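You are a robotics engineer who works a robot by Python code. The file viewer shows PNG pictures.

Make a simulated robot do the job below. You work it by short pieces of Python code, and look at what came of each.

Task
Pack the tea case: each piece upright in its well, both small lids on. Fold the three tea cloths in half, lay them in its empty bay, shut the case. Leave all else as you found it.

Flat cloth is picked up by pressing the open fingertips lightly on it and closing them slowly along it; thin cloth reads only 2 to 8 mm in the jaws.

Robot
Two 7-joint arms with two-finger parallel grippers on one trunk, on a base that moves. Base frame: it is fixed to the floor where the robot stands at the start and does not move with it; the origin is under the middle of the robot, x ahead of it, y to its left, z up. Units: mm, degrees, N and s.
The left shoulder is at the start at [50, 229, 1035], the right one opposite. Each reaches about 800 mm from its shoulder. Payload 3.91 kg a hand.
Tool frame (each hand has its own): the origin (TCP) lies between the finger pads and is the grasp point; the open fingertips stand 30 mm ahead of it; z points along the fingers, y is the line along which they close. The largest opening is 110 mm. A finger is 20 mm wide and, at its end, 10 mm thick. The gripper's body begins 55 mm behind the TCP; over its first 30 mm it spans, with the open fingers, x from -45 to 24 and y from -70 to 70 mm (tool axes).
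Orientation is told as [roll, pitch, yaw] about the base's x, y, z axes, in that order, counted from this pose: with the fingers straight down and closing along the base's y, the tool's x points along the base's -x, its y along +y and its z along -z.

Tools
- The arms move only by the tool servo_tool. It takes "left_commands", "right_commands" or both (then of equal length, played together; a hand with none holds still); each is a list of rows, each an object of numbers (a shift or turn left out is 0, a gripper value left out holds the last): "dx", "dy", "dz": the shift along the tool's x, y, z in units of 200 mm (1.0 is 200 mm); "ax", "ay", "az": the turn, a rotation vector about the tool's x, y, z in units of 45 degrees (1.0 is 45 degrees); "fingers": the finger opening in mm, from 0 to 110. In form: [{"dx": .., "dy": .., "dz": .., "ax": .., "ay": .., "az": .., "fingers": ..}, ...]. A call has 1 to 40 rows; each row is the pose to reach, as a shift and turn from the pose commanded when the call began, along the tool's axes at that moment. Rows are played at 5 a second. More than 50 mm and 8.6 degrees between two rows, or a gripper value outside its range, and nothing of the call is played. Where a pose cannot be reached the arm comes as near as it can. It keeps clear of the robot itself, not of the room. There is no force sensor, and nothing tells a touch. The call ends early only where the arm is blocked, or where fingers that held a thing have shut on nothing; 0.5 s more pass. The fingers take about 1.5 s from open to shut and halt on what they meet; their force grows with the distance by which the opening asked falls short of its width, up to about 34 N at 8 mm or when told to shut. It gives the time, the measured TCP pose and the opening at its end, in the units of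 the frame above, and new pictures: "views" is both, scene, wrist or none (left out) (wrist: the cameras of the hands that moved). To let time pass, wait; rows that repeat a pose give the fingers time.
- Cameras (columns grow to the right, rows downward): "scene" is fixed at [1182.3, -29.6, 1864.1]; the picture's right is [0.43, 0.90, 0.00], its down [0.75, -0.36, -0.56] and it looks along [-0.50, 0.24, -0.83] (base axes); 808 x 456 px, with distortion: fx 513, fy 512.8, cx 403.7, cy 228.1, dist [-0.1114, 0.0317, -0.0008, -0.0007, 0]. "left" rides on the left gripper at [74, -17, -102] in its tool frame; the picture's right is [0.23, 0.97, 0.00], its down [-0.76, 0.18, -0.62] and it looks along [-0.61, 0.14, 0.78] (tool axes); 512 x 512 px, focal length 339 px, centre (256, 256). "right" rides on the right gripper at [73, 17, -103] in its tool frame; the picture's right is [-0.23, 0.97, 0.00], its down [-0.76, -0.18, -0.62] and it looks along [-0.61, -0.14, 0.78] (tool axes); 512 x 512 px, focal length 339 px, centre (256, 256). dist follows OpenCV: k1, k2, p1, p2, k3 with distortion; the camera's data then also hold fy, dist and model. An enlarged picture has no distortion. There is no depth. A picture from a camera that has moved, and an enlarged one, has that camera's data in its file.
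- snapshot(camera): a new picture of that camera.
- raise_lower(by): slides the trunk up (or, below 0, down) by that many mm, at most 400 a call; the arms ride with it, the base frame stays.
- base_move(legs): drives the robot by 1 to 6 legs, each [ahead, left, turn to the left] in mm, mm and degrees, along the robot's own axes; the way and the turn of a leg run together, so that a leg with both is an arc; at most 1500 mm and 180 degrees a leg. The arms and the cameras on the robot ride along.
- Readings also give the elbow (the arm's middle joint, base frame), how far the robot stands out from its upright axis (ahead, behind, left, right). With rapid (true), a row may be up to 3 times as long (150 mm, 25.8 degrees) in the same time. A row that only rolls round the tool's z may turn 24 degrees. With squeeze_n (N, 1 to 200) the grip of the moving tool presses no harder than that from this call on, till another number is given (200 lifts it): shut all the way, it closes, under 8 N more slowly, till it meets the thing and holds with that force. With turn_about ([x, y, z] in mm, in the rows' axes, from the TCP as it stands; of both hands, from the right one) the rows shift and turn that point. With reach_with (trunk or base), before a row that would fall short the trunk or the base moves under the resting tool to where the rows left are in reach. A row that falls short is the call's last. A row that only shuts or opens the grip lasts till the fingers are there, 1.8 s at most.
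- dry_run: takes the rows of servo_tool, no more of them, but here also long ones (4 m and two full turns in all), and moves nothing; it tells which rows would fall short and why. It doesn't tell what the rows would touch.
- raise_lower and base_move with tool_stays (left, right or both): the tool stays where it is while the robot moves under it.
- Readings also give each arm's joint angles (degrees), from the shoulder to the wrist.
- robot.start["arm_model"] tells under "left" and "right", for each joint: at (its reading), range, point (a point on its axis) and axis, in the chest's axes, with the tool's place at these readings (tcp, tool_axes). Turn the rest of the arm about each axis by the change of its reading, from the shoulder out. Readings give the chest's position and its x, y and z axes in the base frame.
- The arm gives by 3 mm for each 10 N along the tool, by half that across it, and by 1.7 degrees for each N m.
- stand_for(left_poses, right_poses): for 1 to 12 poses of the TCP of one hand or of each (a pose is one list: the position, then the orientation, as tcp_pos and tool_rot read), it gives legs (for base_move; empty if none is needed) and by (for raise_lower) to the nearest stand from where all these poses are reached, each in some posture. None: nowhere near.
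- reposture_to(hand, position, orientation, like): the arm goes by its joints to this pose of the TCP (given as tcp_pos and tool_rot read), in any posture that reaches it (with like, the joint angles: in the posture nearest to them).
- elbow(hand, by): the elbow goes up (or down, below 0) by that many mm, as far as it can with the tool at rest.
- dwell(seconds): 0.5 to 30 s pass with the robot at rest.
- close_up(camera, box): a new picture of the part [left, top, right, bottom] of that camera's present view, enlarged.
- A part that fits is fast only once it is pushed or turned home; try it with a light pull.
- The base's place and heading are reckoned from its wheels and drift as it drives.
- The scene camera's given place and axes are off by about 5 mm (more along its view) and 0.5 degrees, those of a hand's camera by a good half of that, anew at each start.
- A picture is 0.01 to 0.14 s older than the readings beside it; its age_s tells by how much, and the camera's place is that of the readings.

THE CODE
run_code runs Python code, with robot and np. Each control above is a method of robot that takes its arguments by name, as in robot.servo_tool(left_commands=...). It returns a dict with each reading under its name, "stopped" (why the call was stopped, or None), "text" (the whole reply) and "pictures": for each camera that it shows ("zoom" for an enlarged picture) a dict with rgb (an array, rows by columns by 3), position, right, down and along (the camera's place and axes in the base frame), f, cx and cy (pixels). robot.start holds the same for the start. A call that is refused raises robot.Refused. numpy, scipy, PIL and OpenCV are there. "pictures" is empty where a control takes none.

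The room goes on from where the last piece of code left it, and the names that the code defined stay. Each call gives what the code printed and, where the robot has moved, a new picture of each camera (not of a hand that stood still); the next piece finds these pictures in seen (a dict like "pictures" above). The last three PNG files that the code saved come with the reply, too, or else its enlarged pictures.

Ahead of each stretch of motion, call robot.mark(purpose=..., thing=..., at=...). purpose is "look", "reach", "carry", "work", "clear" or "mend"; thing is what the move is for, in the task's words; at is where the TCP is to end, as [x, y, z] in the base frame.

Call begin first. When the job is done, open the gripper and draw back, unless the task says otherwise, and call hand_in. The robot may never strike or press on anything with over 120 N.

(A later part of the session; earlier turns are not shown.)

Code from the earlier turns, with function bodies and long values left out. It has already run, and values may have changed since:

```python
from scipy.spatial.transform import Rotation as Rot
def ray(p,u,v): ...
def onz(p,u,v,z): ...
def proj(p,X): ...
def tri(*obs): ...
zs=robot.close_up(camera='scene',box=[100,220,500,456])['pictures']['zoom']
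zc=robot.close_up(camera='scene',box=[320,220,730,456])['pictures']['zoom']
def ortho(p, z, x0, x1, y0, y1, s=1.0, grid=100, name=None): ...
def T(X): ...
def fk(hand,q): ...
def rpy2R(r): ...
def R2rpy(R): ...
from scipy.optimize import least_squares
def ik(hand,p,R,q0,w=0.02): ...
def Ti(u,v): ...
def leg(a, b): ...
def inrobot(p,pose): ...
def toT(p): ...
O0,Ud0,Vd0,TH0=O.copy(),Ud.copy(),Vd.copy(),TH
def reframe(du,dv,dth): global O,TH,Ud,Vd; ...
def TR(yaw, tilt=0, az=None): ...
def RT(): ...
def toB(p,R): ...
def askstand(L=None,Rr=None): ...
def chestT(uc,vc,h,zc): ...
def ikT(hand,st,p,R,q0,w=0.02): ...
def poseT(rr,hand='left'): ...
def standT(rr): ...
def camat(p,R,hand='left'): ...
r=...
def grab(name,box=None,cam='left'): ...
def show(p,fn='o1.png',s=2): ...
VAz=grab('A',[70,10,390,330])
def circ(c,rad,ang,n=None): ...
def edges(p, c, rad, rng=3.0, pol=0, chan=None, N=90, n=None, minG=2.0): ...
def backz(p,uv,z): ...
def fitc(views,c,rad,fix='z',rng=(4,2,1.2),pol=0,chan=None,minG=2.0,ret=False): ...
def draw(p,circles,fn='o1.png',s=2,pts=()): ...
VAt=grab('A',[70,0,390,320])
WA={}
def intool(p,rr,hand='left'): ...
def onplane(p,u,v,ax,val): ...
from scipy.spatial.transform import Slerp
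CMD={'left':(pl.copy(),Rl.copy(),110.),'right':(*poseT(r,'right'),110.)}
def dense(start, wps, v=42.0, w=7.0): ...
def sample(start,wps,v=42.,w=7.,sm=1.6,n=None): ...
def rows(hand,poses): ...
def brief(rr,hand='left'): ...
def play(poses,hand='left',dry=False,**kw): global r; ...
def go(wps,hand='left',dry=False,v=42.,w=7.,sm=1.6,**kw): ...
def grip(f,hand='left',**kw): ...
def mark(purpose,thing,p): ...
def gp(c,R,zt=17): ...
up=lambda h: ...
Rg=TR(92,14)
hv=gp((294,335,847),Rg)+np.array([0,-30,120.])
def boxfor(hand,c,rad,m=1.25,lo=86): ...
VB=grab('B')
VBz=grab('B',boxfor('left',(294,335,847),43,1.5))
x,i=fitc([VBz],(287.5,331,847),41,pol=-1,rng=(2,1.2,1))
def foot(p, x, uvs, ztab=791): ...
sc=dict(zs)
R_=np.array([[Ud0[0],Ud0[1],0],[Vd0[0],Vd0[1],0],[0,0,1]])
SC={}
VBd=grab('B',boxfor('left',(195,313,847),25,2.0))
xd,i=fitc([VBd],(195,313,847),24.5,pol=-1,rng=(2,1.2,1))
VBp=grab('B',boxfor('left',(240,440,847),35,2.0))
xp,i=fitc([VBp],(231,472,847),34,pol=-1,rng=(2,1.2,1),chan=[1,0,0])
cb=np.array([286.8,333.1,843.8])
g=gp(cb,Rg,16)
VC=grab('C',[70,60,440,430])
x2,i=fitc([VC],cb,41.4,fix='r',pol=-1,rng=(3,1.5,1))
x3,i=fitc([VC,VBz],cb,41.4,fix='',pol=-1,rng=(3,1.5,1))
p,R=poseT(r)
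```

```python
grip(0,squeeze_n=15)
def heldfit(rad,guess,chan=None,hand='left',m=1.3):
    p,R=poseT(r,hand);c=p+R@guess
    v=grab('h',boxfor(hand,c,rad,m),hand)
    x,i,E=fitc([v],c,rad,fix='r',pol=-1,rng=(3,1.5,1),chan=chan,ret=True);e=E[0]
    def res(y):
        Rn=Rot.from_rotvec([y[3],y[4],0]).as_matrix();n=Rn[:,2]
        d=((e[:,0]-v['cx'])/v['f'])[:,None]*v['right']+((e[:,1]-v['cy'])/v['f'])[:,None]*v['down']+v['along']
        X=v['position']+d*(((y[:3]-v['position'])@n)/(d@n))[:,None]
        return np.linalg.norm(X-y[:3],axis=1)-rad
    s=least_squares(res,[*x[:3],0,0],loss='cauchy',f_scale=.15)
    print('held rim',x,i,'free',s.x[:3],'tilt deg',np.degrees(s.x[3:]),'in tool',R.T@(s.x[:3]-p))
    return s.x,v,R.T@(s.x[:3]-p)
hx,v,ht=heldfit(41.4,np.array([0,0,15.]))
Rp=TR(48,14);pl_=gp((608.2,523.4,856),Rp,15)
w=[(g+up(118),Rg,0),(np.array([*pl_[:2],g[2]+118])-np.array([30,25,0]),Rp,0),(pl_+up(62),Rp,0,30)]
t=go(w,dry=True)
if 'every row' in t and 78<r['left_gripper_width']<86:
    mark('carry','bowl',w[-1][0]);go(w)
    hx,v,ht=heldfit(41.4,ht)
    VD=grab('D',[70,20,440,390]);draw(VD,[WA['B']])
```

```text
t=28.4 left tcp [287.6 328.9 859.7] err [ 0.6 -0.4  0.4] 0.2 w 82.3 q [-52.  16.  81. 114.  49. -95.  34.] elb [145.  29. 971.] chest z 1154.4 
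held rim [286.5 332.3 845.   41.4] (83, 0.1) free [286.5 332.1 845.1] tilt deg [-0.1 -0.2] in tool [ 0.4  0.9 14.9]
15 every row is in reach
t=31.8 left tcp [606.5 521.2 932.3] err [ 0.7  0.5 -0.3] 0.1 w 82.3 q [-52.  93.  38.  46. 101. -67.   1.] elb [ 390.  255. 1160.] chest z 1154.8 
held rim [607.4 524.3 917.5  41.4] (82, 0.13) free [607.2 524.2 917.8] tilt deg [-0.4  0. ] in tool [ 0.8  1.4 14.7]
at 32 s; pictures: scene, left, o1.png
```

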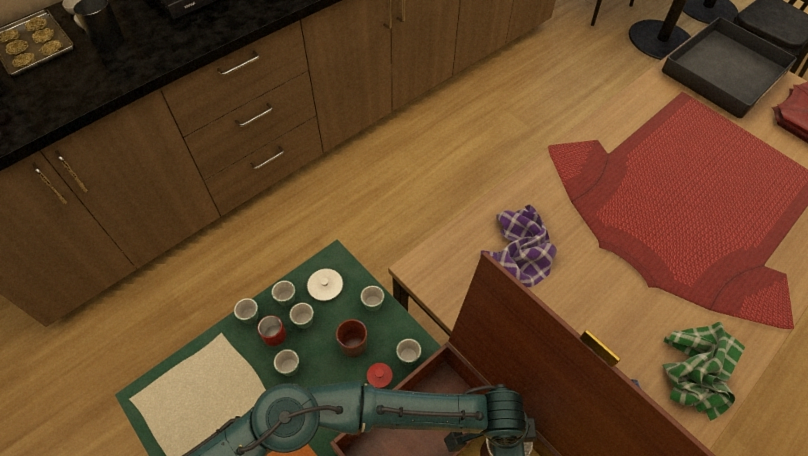

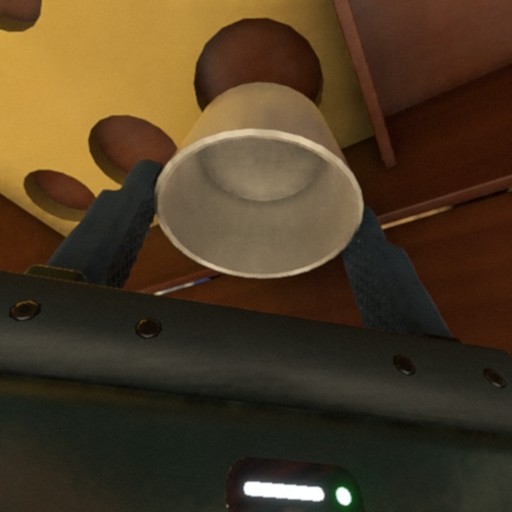

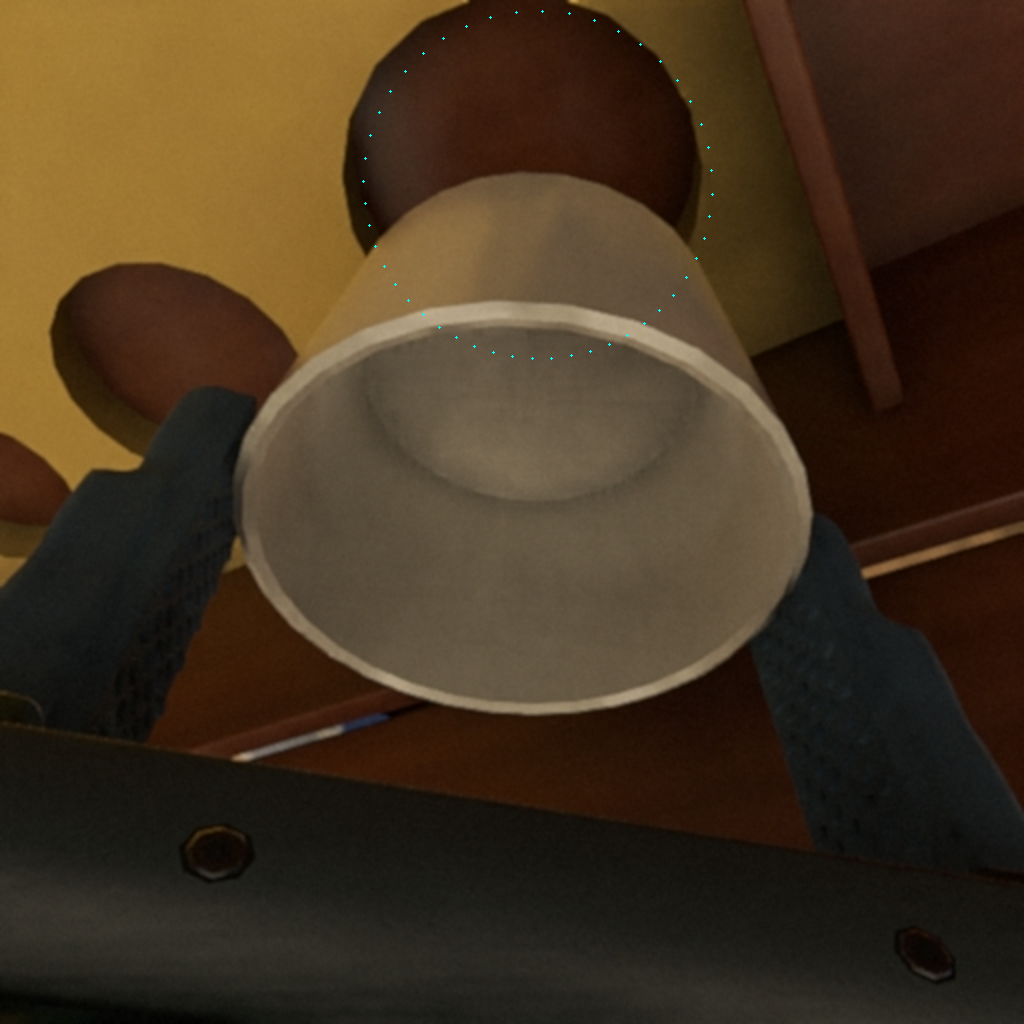

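```python
VD=grab('D',[10,0,350,340])
def wellfit(v,k,rng=(5,2,1)):
    a,i=fitc([v],WA[k][:3],WA[k][3],fix='z',pol=1,chan=[.5,1,-1.5],rng=rng)
    b,j=fitc([v],a[:3],WA[k][3],fix='r',pol=1,chan=[.5,1,-1.5],rng=(1.5,1));print(k,'A:',WA[k],'zfix',a,i,'rfix',b,j)
    return a,b
o=[wellfit(VD,k) for k in('B','P','C')]
draw(VD,[b for a,b in o])
```

```text
B A: [608.2 523.4 816.   36.9] zfix [610.2 520.1 816.   37.6] (56, 0.13) rfix [609.1 518.6 819.7  36.9] (56, 0.12)
P A: [706.  524.4 816.   31.8] zfix [709.1 520.4 816.   32.3] (56, 0.12) rfix [706.9 519.2 818.9  31.8] (56, 0.13)
C A: [788.6 525.3 816.   27.8] zfix [792.5 520.7 816.   28.1] (61, 0.18) rfix [790.  519.9 818.1  27.8] (62, 0.16)
at 32 s; pictures: o1.png
```

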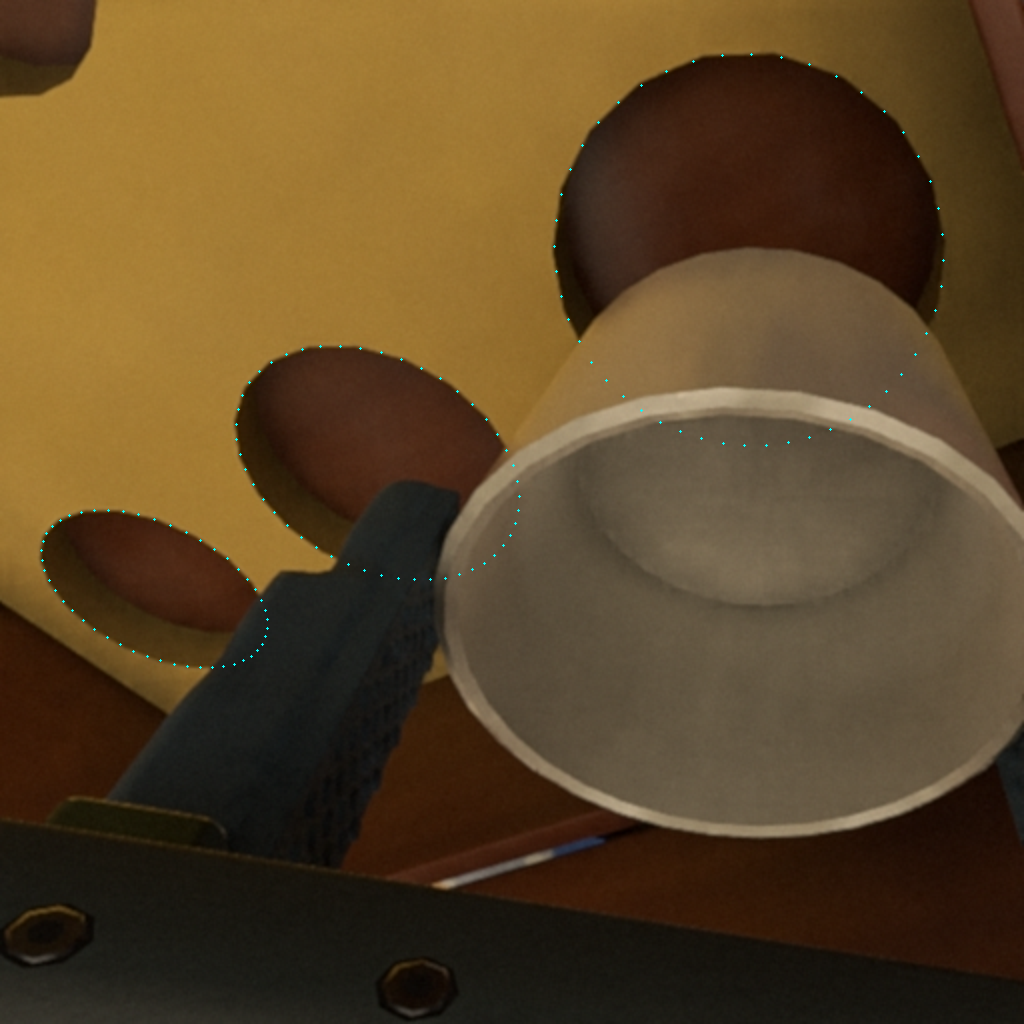

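```python
scC=dict(zc);scC['position']=sc['position']
for k in('right','down','along'):scC[k]=sc[k]
print('scene B',fitc([scC],(609.7,534,816),37,pol=1,chan=[.5,1,-1.5],rng=(4,2,2)))
def placeto(cxy,z,hx,f=0):
    d=np.array([cxy[0]-hx[0],cxy[1]-hx[1],z-hx[2]]);return CMD['left'][0]+d
tg=placeto((609.4,519.0),857.5,hx)
mark('carry','bowl',tg)
go([(tg+up(30),Rp,0,25),(tg,Rp,0,14)])
hx,v,ht=heldfit(41.4,ht)
VE=grab('E',[70,20,440,390]);show(VE)
```

```text
scene B (array([613. , 530.5, 816. ,  36.3]), (50, 0.22))
t=33.2 left tcp [608.1 515.6 872.5] err [0.1 0.  0.3] 0.2 w 82.3 q [-61.  99.  20.  44. 126. -53.  -4.] elb [ 416.  253. 1167.] chest z 1155.3 
held rim [609.2 518.8 857.2  41.4] (80, 0.18) free [609.  518.4 857.8] tilt deg [-0.5 -0. ] in tool [ 0.8  1.2 15. ]
at 33 s; pictures: scene, left, o1.png
```

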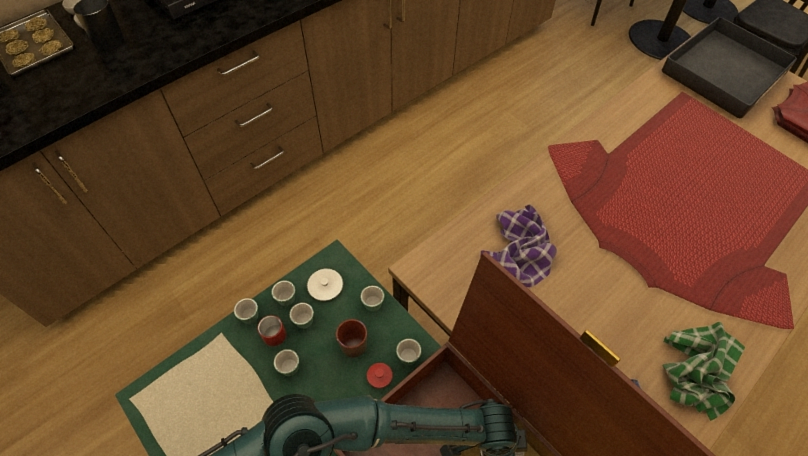

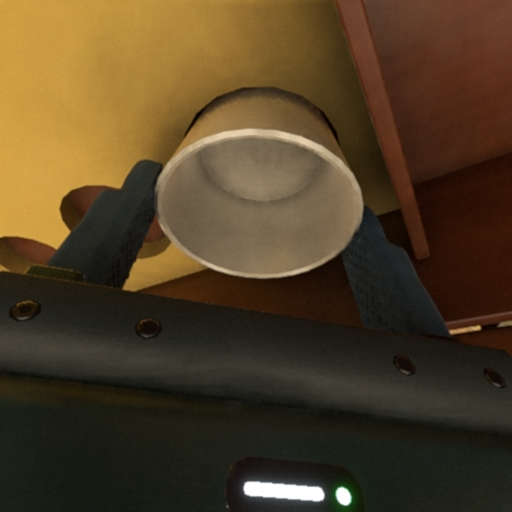

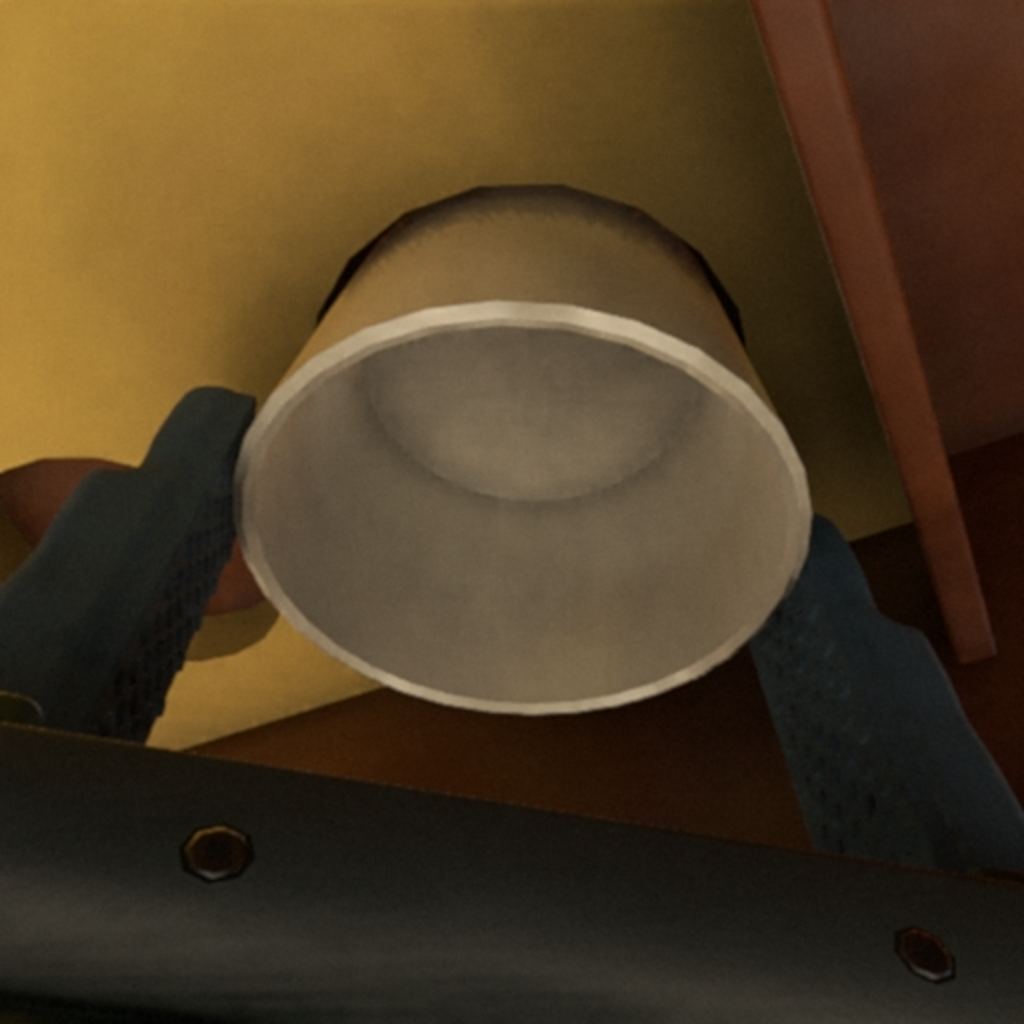

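```python
VE=grab('E',[0,0,400,400])
for rr in(36.9,36.4):
    print(fitc([VE],(609.4,519,818),rr,fix='r',pol=1,chan=[.5,1,-1.5],rng=(2.5,1.5,1),minG=4))
x,i=fitc([VE,VD],(609.4,519,818),36.9,fix='',pol=1,chan=[.5,1,-1.5],rng=(2.5,1.5,1),minG=4);print(x,i)
x1,i=fitc([VE,VD],(707,519,818),31.8,fix='',pol=1,chan=[.5,1,-1.5],rng=(2.5,1.5,1),minG=4);print(x1,i)
draw(VE,[x,x1])
```

```text
(array([609.4, 518.7, 820.3,  36.9]), (36, 0.13))
(array([608.7, 517.6, 822.1,  36.4]), (36, 0.13))
[608.4 517.4 822.6  36.3] (90, 0.11)
[703.2 517.  823.7  31. ] (98, 0.16)
at 33 s; pictures: o1.png
```

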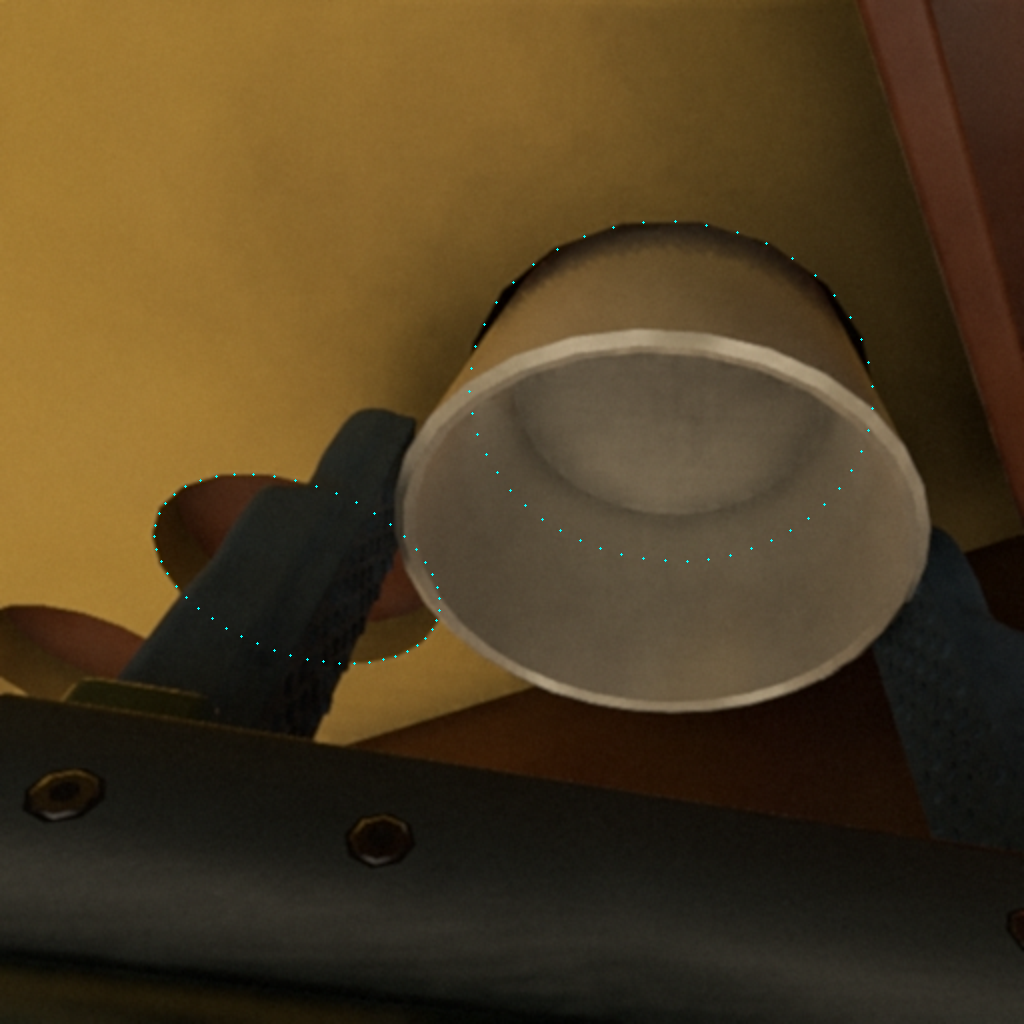

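```python
u1=np.array([(590,97),(520,109),(660,112),(460,140),(720,147),(420,180),(765,190)])/2
u2=np.array([(520,60),(470,66),(570,68),(420,88),(620,90),(385,118),(655,120)])/2
def res(y):
    return np.r_[np.linalg.norm(backz(VBz,u1,y[0])[:,:2]-[286.8,333.1],axis=1)-y[1],np.linalg.norm(backz(VC,u2,y[0]+1.2)[:,:2]-[288.6,332.9],axis=1)-y[1]]
s=least_squares(res,[791,31]);print(s.x,s.fun,'height',843.8-s.x[0])
# well depth from view A (far half of the floor's edge)
for k,uvs in dict(P=[(543,678),(490,665),(600,662)],w5=[(543,417),(490,402),(595,402)],B=[(800,679),(740,668),(870,655)]).items():
    s=least_squares(lambda y:np.linalg.norm(backz(VAz,np.array(uvs)/2,y[0])[:,:2]-WA[k][:2],axis=1)-WA[k][3],[803]);print(k,816-s.x,s.fun)
zz=grab('E',[20,170,140,290]);show(zz)
```

```text
[792.   31.3] [ 0.3  0.2  0.   0.1 -0.2 -0.1  0.2  0.1  0.1 -0.1  0.  -0.2 -0.  -0.4] height 51.765995572837824
P [14.] [-0.5  1.6 -1.2]
w5 [11.9] [-0.9  1.1 -0.2]
B [15.] [-0.2  0.5 -0.1]
at 33 s; pictures: o1.png
```

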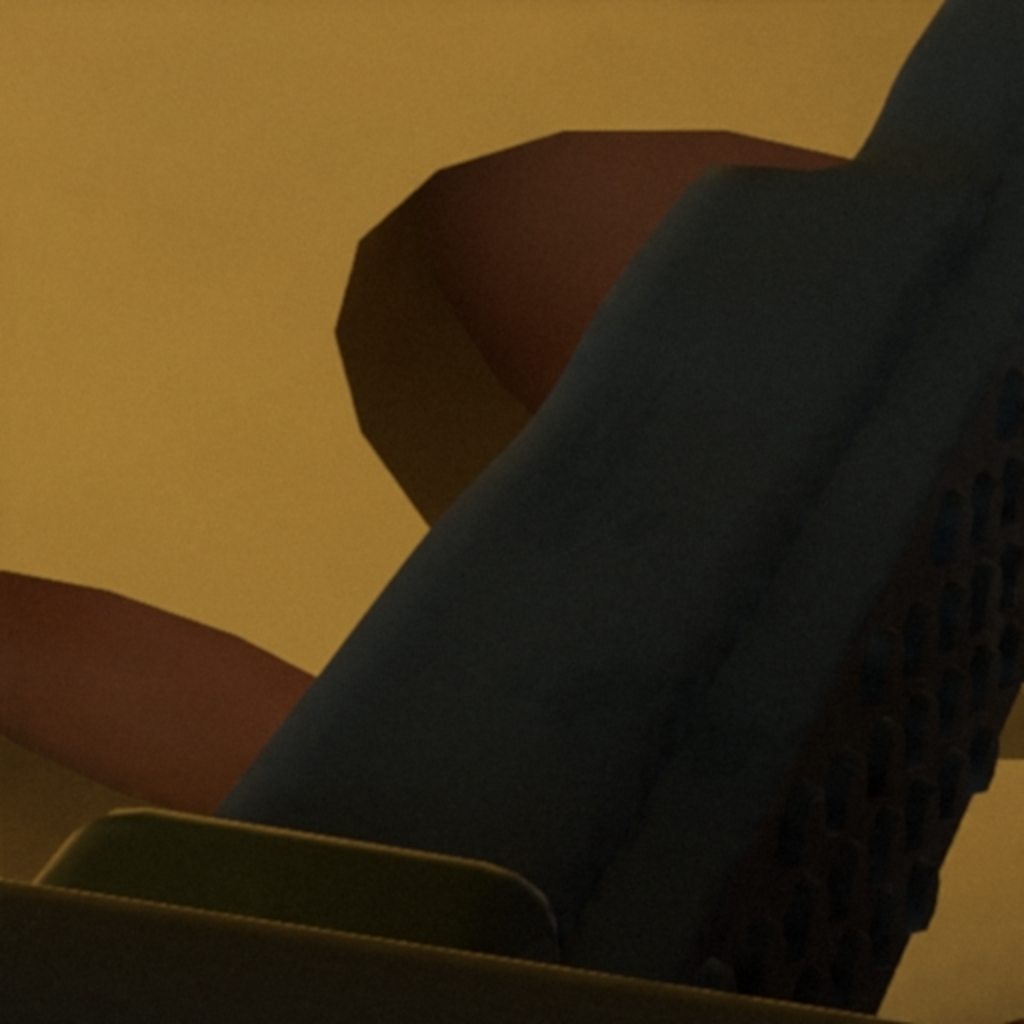

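```python
mark('clear','bowl',CMD['left'][0]+up(85))
grip(92)
hb,v,_=heldfit(41.4,ht)
BOWL=hb.copy()
Re=TR(107,17);ce=np.array([188,550,835.5]);hv=gp(ce,Re,16)+np.array([4,-12,62])
p0=CMD['left'][0]
w=[(p0+up(55),Rp,92,30),(p0+np.array([-25,-30,88]),Rp,92),(np.array([400,460,955.]),TR(80,16),80),(hv+np.array([40,-15,35]),Re,76),(hv,Re,76)]
t=go(w,dry=True)
def lookat(c,rad,chan=None,m=1.7,hand='left',rng=(7,3,1.2)):
    v=grab('l',boxfor(hand,c,rad,m),hand)
    x,i=fitc([v],c,rad,fix='zr',pol=-1,rng=rng,chan=chan)
    x,i=fitc([v],x[:3],rad,fix='r',pol=-1,rng=(2,1.2,1),chan=chan);print('seen',x,i)
    draw(v,[x]);return x,v
if 'every row' in t:
    mark('reach','cup',hv);go(w)
    x,v=lookat(ce,26)
```

```text
t=33.8 left tcp [608.3 515.6 872.4] err [0.3 0.1 0.2] 0.2 w 92.3 q [-61.  99.  20.  44. 126. -53.  -4.] elb [ 417.  253. 1166.] chest z 1155.3 
held rim [609.2 518.7 857.2  41.4] (83, 0.15) free [609.1 518.4 857.6] tilt deg [-0.5 -0.2] in tool [ 1.   1.3 15. ]
15 every row is in reach
t=37.2 left tcp [193.3 532.9 913.2] err [-0.1 -0.6  0.4] 0.3 w 75.7 q [-47.  51. 101.  52.  35. -88.  15.] elb [ 228.  187. 1034.] chest z 1154.7 
seen [190.  549.2 833.4  26. ] (82, 0.06)
at 37 s; pictures: scene, left, o1.png
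```

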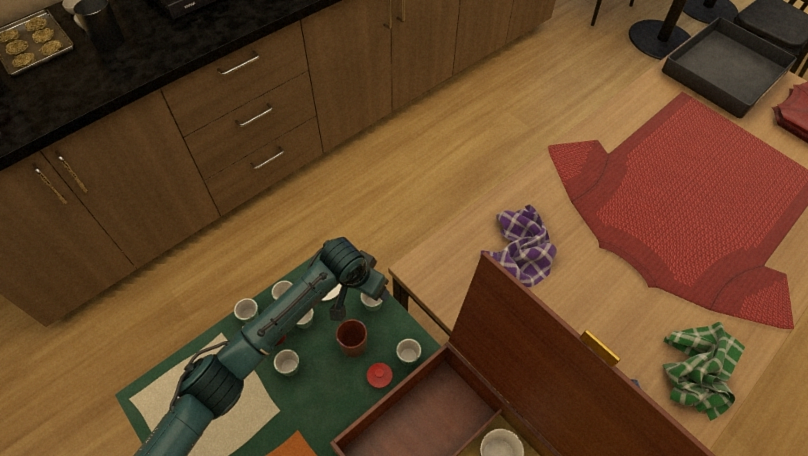

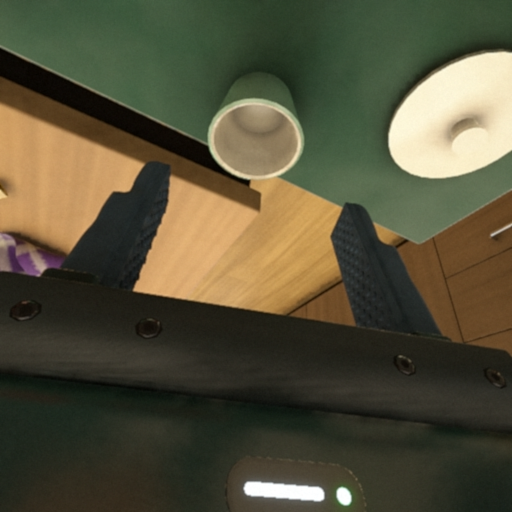

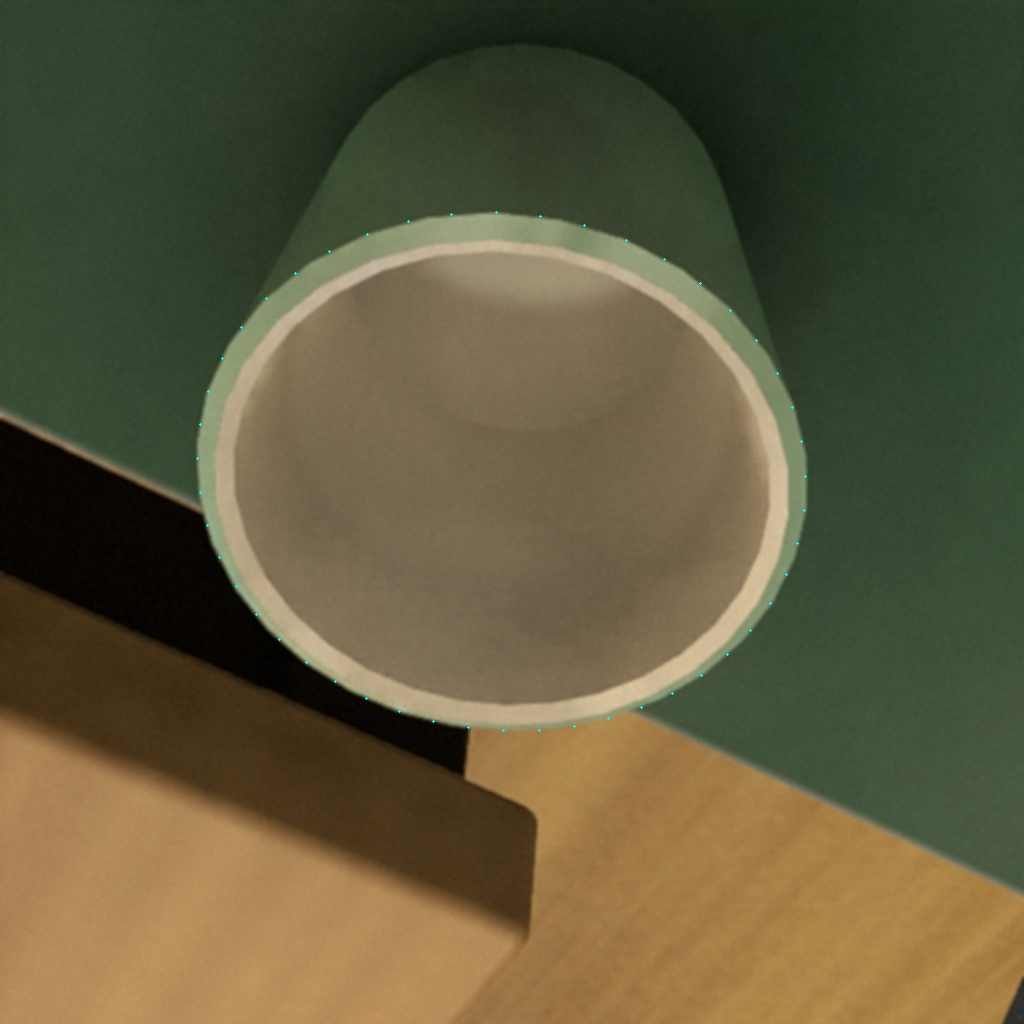

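```python
cA=VAt['position']
for k in WA:
    s=(cA[2]-821)/(cA[2]-WA[k][2]);WA[k]=np.r_[cA+(WA[k][:3]-cA)*s,WA[k][3]*s]
print({k:v.round(1).tolist() for k,v in WA.items()})
def pick(name,x,R,op,zt=17,sq=12,wr=(48,55)):
    g=gp(x,R,zt)-0.8*R[:,1];mark('reach',name,g)
    go([(g+up(28),R,op,32),(g,R,op,22)],sm=1.3)
    grip(0,squeeze_n=sq)
    ok=wr[0]<r['left_gripper_width']<wr[1]
    if not ok: print('GRIP WIDTH ODD')
    return ok
def carry(name,k,Rp,height,zt=17,via=None,hover=22,zsafe=905):
    g,Rg,_=CMD['left'];ht=np.array([0,1,zt])
    top=gp((*WA[k][:2],821+hover+height),Rp,zt)
    zc=zsafe+height+zt*Rg[2,2]*-1
    a=np.array([*g[:2],zc]);b=np.array([*top[:2],zc])
    w=[(a-up(15),Rg,0)]+([(np.array([*via,zc+8]),Slerp([0,1],Rot.from_matrix([Rg,Rp]))(.5).as_matrix(),0)] if via is not None else [(a+(b-a)*.08+up(5),Rg,0)])+[(b+up(4),Rp,0),(top,Rp,0,28)]
    t=go(w,dry=True)
    if 'every row' not in t: return False
    mark('carry',name,top);go(w,sm=1.4);return True
def wellnow(k,rng=(5,2,1)):
    v=grab('w',boxfor('left',WA[k][:3],WA[k][3],1.6))
    a,i=fitc([v],WA[k][:3],WA[k][3],fix='zr',pol=1,chan=[.5,1,-1.5],rng=rng,minG=4)
    b,j=fitc([v],a[:3],WA[k][3],fix='r',pol=1,chan=[.5,1,-1.5],rng=(2,1.2,1),minG=4);print(k,'A:',WA[k],'zfix',a,i,'rfix',b,j)
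    draw(v,[b],'o2.png');return b
if pick('cup',x,Re,76):
    Rp=TR(55,17)
    if carry('cup','w6',Rp,42.5,via=(400,470)):
        hx,v,ht=heldfit(26,np.array([0,1,17.]));wl=wellnow('w6')
```

```text
{'B': [608.9, 518.8, 821.0, 36.3], 'P': [705.1, 519.9, 821.0, 31.3], 'C': [786.3, 520.7, 821.0, 27.3], 'w4': [609.4, 411.9, 821.0, 23.3], 'w5': [693.4, 412.5, 821.0, 23.4], 'w6': [777.8, 413.3, 821.0, 23.5], 'w1': [609.7, 334.0, 821.0, 23.5], 'w2': [693.8, 334.6, 821.0, 23.5], 'w3': [778.3, 335.1, 821.0, 23.6]}
t=38.5 left tcp [193.3 545.  849.8] err [1.  0.3 0.2] 0.1 w 75.7 q [-41.  53.  95.  40.  34. -77.  12.] elb [ 248.  195. 1027.] chest z 1154.7 
t=40.7 left tcp [193.  544.7 849.5] err [ 0.7  0.1 -0.1] 0.1 w 51.7 q [-41.  53.  95.  40.  34. -77.  12.] elb [ 247.  193. 1027.] chest z 1154.7 
21 every row is in reach
t=45.4 left tcp [775.8 409.1 901.4] err [ 0.8 -0.1 -0.4] 0.1 w 51.7 q [-65. 118.  26.  55. 116. -50.  34.] elb [ 505.  226. 1202.] chest z 1155.5 
held rim [778.  414.3 884.1  26. ] (70, 0.16) free [777.7 413.4 884.9] tilt deg [-0.5  0.2] in tool [ 0.4  1.  17.1]
w6 A: [777.8 413.3 821.   23.5] zfix [774.1 414.5 821.   23.5] (48, 0.21) rfix [773.6 412.5 825.   23.5] (67, 0.08)
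at 45 s; pictures: scene, left, o2.png
```

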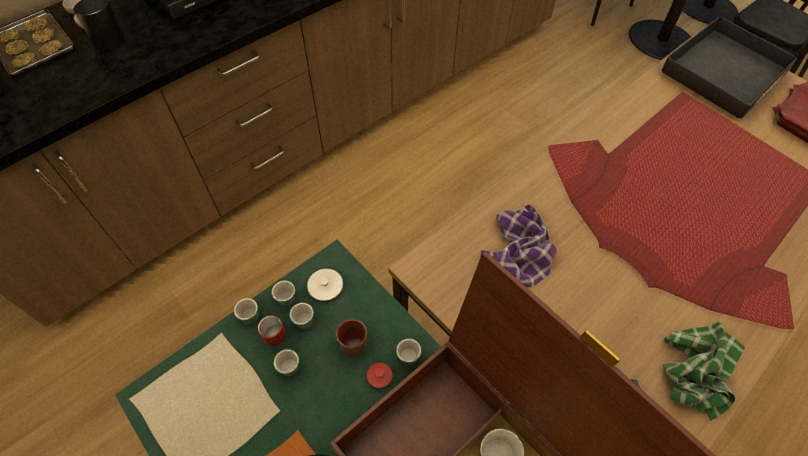

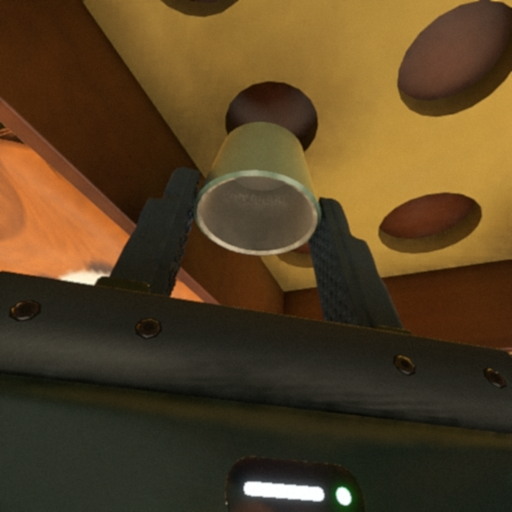

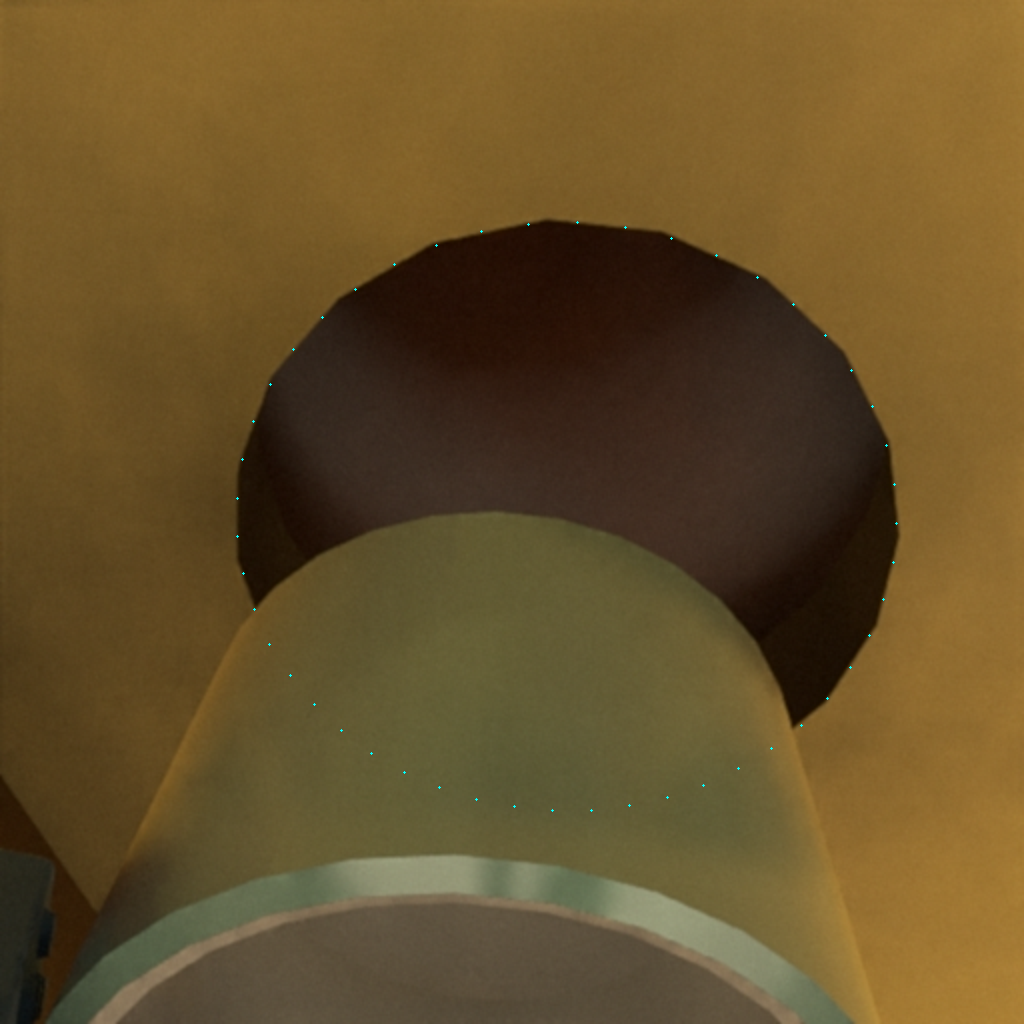

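```python
PLACED={}
def setdown(name,k,wl,hx,rad,above,op,chan=None):
    global ht
    Rp=CMD['left'][1];ht0=ht.copy()
    tg=placeto(wl[:2],wl[2]+above,hx);mark('carry',name,tg)
    go([(tg+up(22),Rp,0,20),(tg,Rp,0,13)],sm=1.2)
    h2,v,ht=heldfit(rad,ht,chan);show(grab('s',[90,30,420,360]),'o2.png')
    p,_=poseT(r)
    if np.linalg.norm(ht-ht0)<2.6 and np.degrees(np.linalg.norm(h2[3:]))<3 and np.linalg.norm(p-tg)<2.5 and not r['stopped']:
        mark('clear',name,tg+up(90));grip(op)
        h3,v,_=heldfit(rad,ht,chan);PLACED[k]=h3;print('moved at release',h3[:3]-h2[:3]);return True
    print('NOT RELEASED');return False
def nextpiece(name,c,R,op,rad=26,zt=17,via=None,chan=None,h=62,rise=97):
    p0,Rp,f=CMD['left'];hv=gp(c,R,zt)+np.array([*(12*R[:2,0]/np.linalg.norm(R[:2,0])),h])
    zc=max(p0[2]+rise,945);d=hv-p0;d[2]=0;d/=np.linalg.norm(d)
    w=[(np.array([*p0[:2],zc-22]),Rp,f,34),(np.array([*p0[:2],zc])+d*25,Rp,f)]
    if via is not None: w.append((np.array([*via,zc+5]),Slerp([0,1],Rot.from_matrix([Rp,R]))(.5).as_matrix(),op))
    w+=[(np.array([*hv[:2],max(zc,hv[2])])-d*20,R,op),(hv,R,op)]
    t=go(w,dry=True)
    if 'every row' not in t: return None
    mark('reach',name,hv);go(w,sm=1.4)
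    return lookat(c,rad,chan)[0]
if setdown('cup','w6',wl,hx,26,27.2,61):
    Rf=TR(97,10);x=nextpiece('cup',np.array([336,527,834.]),Rf,68,via=(540,450))
```

```text
t=46.5 left tcp [771.2 408.7 869.4] err [0.3 0.5 0.3] 0.2 w 51.7 q [-66. 125.   8.  55. 138. -39.  27.] elb [ 534.  209. 1210.] chest z 1155.4 
held rim [773.4 413.7 852.   26. ] (72, 0.15) free [774.2 415.5 850.2] tilt deg [ 0.8 -0.9] in tool [-1.3  1.4 20.5]
NOT RELEASED
at 46 s; pictures: scene, left, o2.png
```

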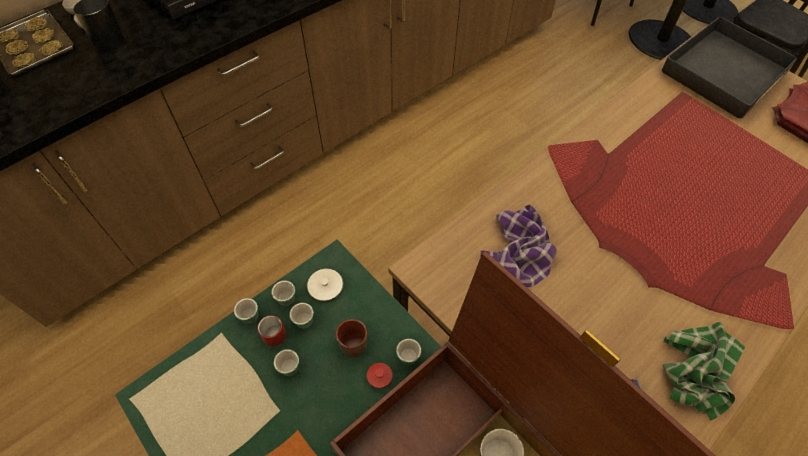

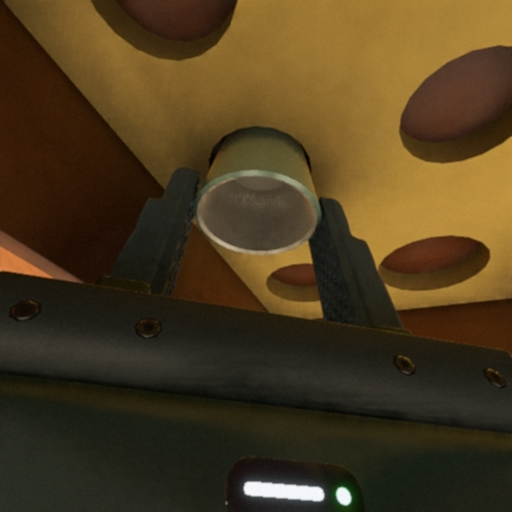

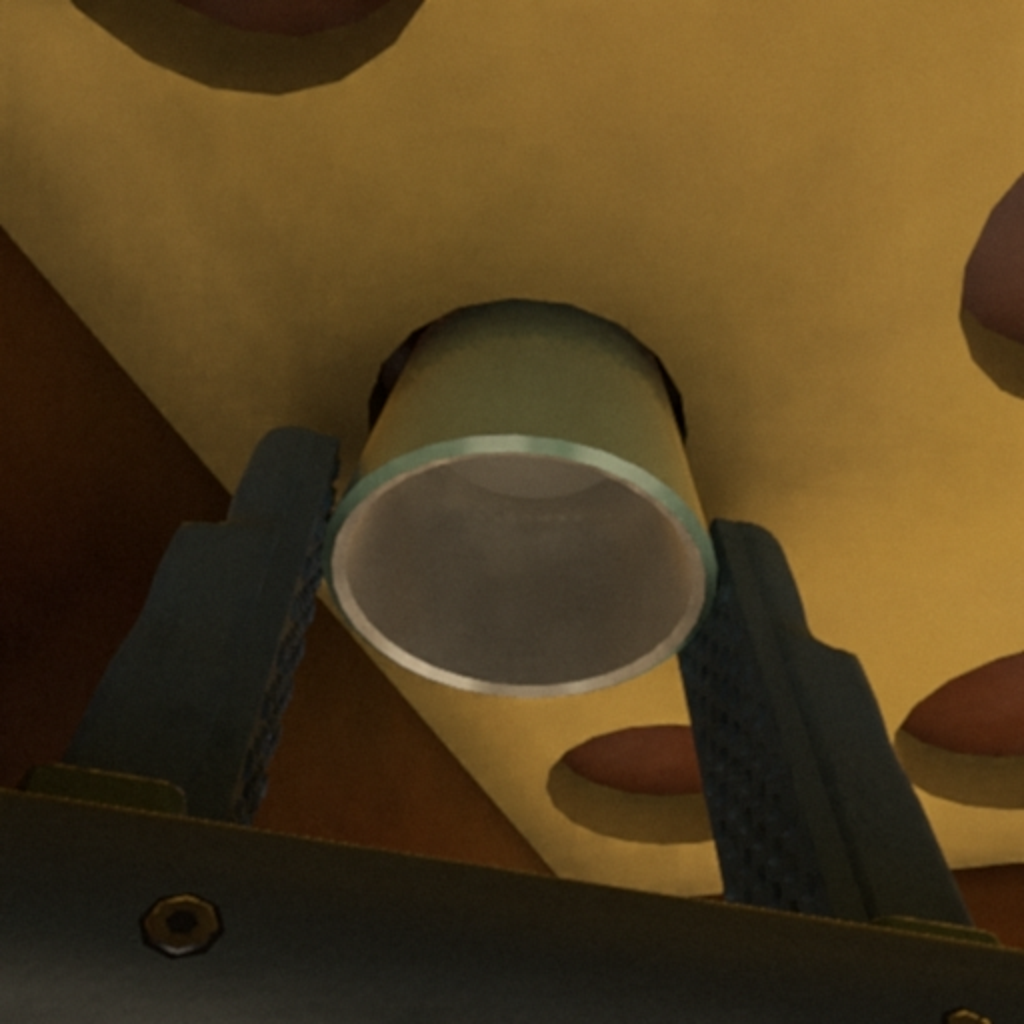

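```python
_hf=heldfit
def heldfit(rad,guess,chan=None,hand='left',m=1.3):
    p,R=poseT(r,hand);c=p+R@guess
    v=grab('h',boxfor(hand,c,rad,m),hand)
    x,i,E=fitc([v],c,rad,fix='r',pol=-1,rng=(3,1.5,1),chan=chan,ret=True);e=E[0]
    def res(y):
        n=Rot.from_rotvec([y[3],y[4],0]).as_matrix()[:,2]
        d=((e[:,0]-v['cx'])/v['f'])[:,None]*v['right']+((e[:,1]-v['cy'])/v['f'])[:,None]*v['down']+v['along']
        X=v['position']+d*(((y[:3]-v['position'])@n)/(d@n))[:,None]
        return np.linalg.norm(X-y[:3],axis=1)-rad
    s=least_squares(res,[*x[:3],0,0],loss='cauchy',f_scale=.15)
    print('held rim',x,i,'tilt deg',np.degrees(s.x[3:]),'in tool',R.T@(x[:3]-p))
    return np.r_[x[:3],s.x[3:]],v,R.T@(x[:3]-p)
mark('clear','cup',CMD['left'][0]+up(90));grip(61)
PLACED['w6'],v,_=heldfit(26,np.array([0,1,17.]))
Rf=TR(97,10);x=nextpiece('cup',np.array([336,527,834.]),Rf,68,via=(540,450))
```

```text
t=47.0 left tcp [771.4 408.7 869.5] err [0.5 0.4 0.4] 0.2 w 60.8 q [-66. 125.   8.  55. 138. -39.  27.] elb [ 534.  209. 1210.] chest z 1155.4 
held rim [770.8 410.1 856.9  26. ] (43, 0.48) tilt deg [ 1.7 -1.6] in tool [ 2.9  1.3 12.3]
16 every row is in reach
t=50.6 left tcp [338.5 512.1 912.9] err [ 0.7 -0.1  0.2] 0.2 w 68.3 q [ 32. 116. -96.  64. 142. -46.  23.] elb [ 295.  226. 1255.] chest z 1155.1 
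seen [345.9 523.6 830.9  26. ] (90, 0.08)
at 51 s; pictures: scene, left, o1.png
```

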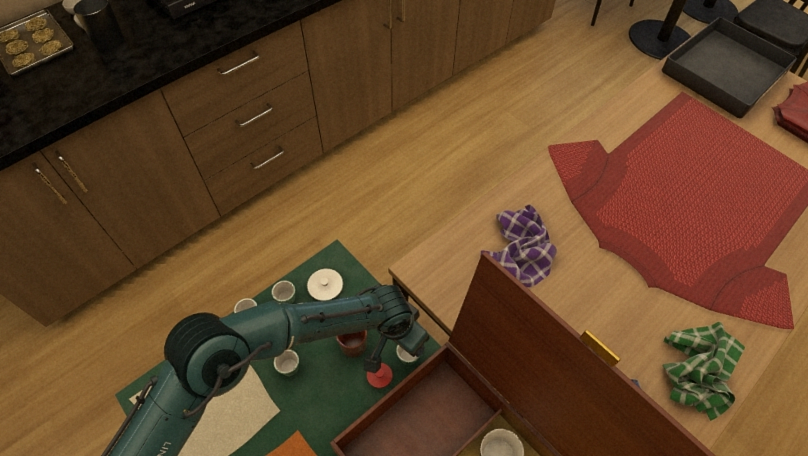

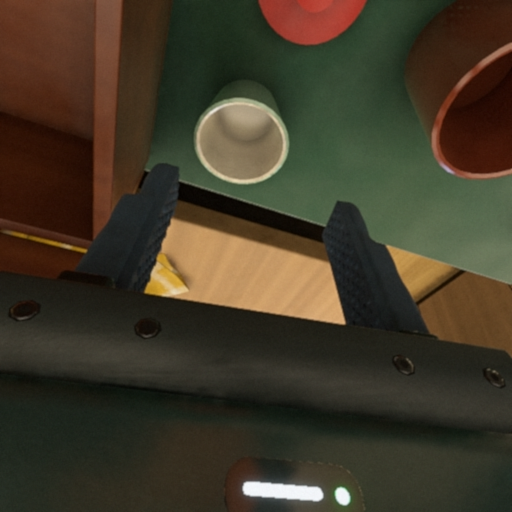

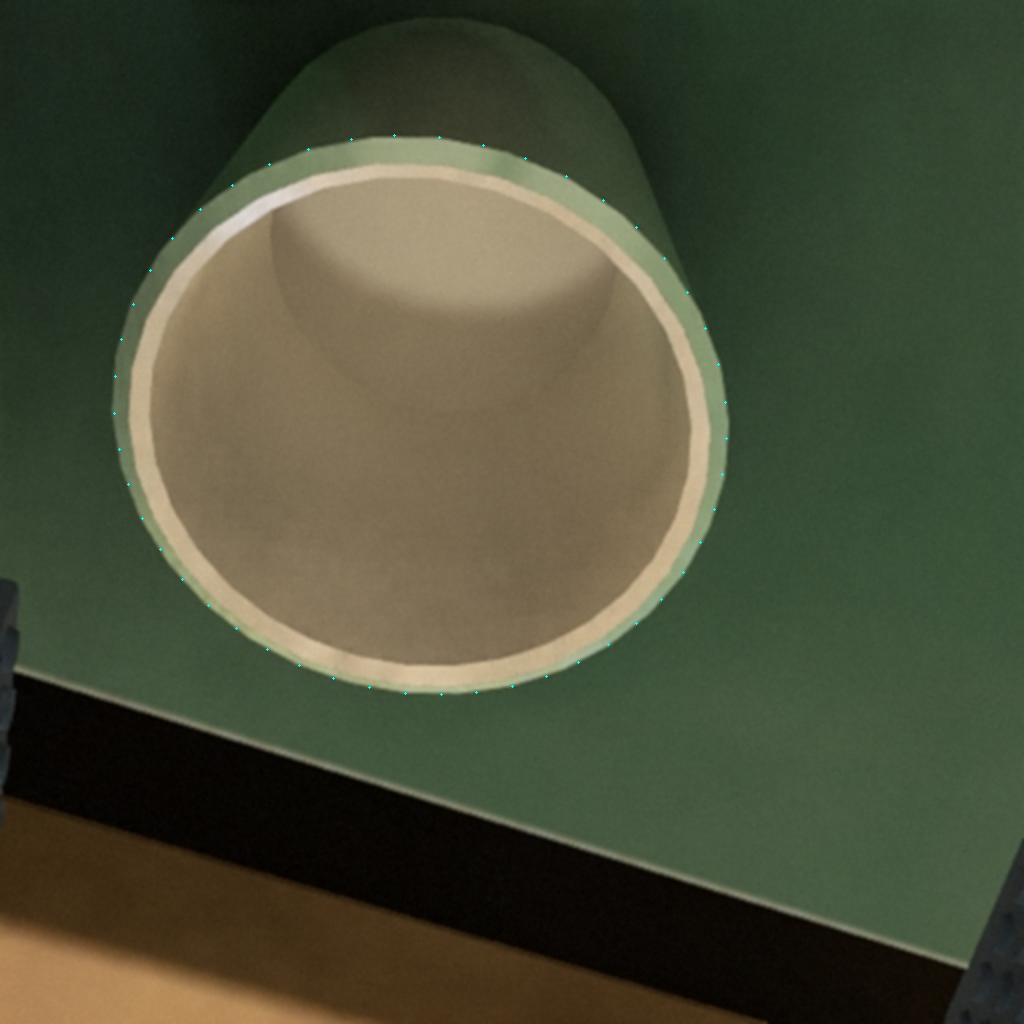

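```python
v=grab('f');ortho(v,788.5,280,450,450,620,5,grid=10,name='o1.png')
for uv in[(168,30),(160,100),(147,168)]: print('wall foot',onz(v,*uv,788.5))
for uv in[(122,10),(117,100),(111,200)]: print('wall top outer',onz(v,*uv,880),onz(v,*uv,885))
```

```text
wall foot [399.6 497.2 788.5]
wall foot [398.4 537.1 788.5]
wall foot [400.4 591.5 788.5]
wall top outer [398.9 465.7 880. ] [397.5 464.  885. ]
wall top outer [398.9 494.2 880. ] [397.6 491.3 885. ]
wall top outer [399.2 543.4 880. ] [397.9 538.5 885. ]
at 51 s; pictures: o1.png
```

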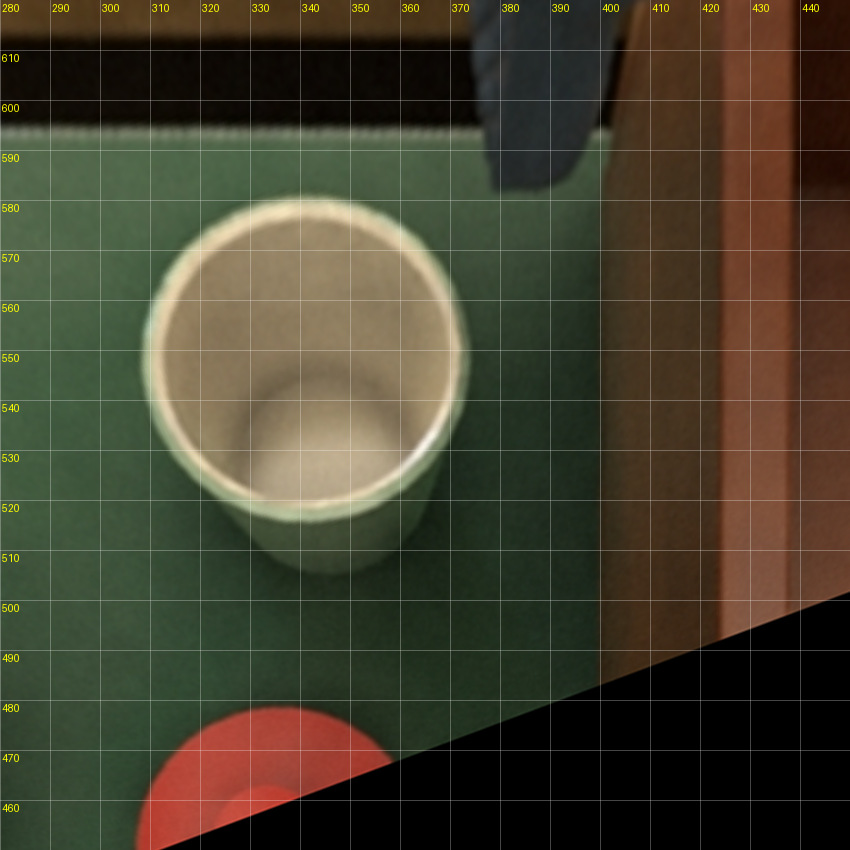

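```python
if pick('cup',x,Rf,64):
    Rp=TR(62,10)
    if carry('cup','w5',Rp,42.5):
        hx,v,ht=heldfit(26,np.array([0,1,17.]));draw(v,[np.r_[hx[:3],26]]);wl=wellnow('w5',rng=(8,3,1))
```

```text
t=51.8 left tcp [348.  520.6 847.5] err [ 1.  -0.2 -0.2] 0.2 w 65.2 q [  37.  106. -104.   56.  145.  -42.   22.] elb [ 314.  243. 1206.] chest z 1155.1 
t=53.3 left tcp [348.  520.5 847.5] err [ 1.  -0.3 -0.2] 0.2 w 52.4 q [  37.  106. -104.   56.  145.  -42.   22.] elb [ 314.  243. 1206.] chest z 1155.1 
16 every row is in reach
t=56.8 left tcp [692.2 409.8 902.3] err [ 0.2 -0.1  0.1] 0.2 w 52.4 q [-43. 108.   9.  67. 111. -56.  40.] elb [ 439.  244. 1211.] chest z 1154.7 
held rim [692.8 415.2 884.2  26. ] (68, 0.13) tilt deg [ 0.2 -0. ] in tool [-1.9  1.9 18.7]
w5 A: [693.4 412.5 821.   23.4] zfix [691.7 411.7 821.   23.4] (62, 0.23) rfix [691.4 410.8 823.3  23.4] (68, 0.09)
at 57 s; pictures: scene, left, o1.png, o2.png
```

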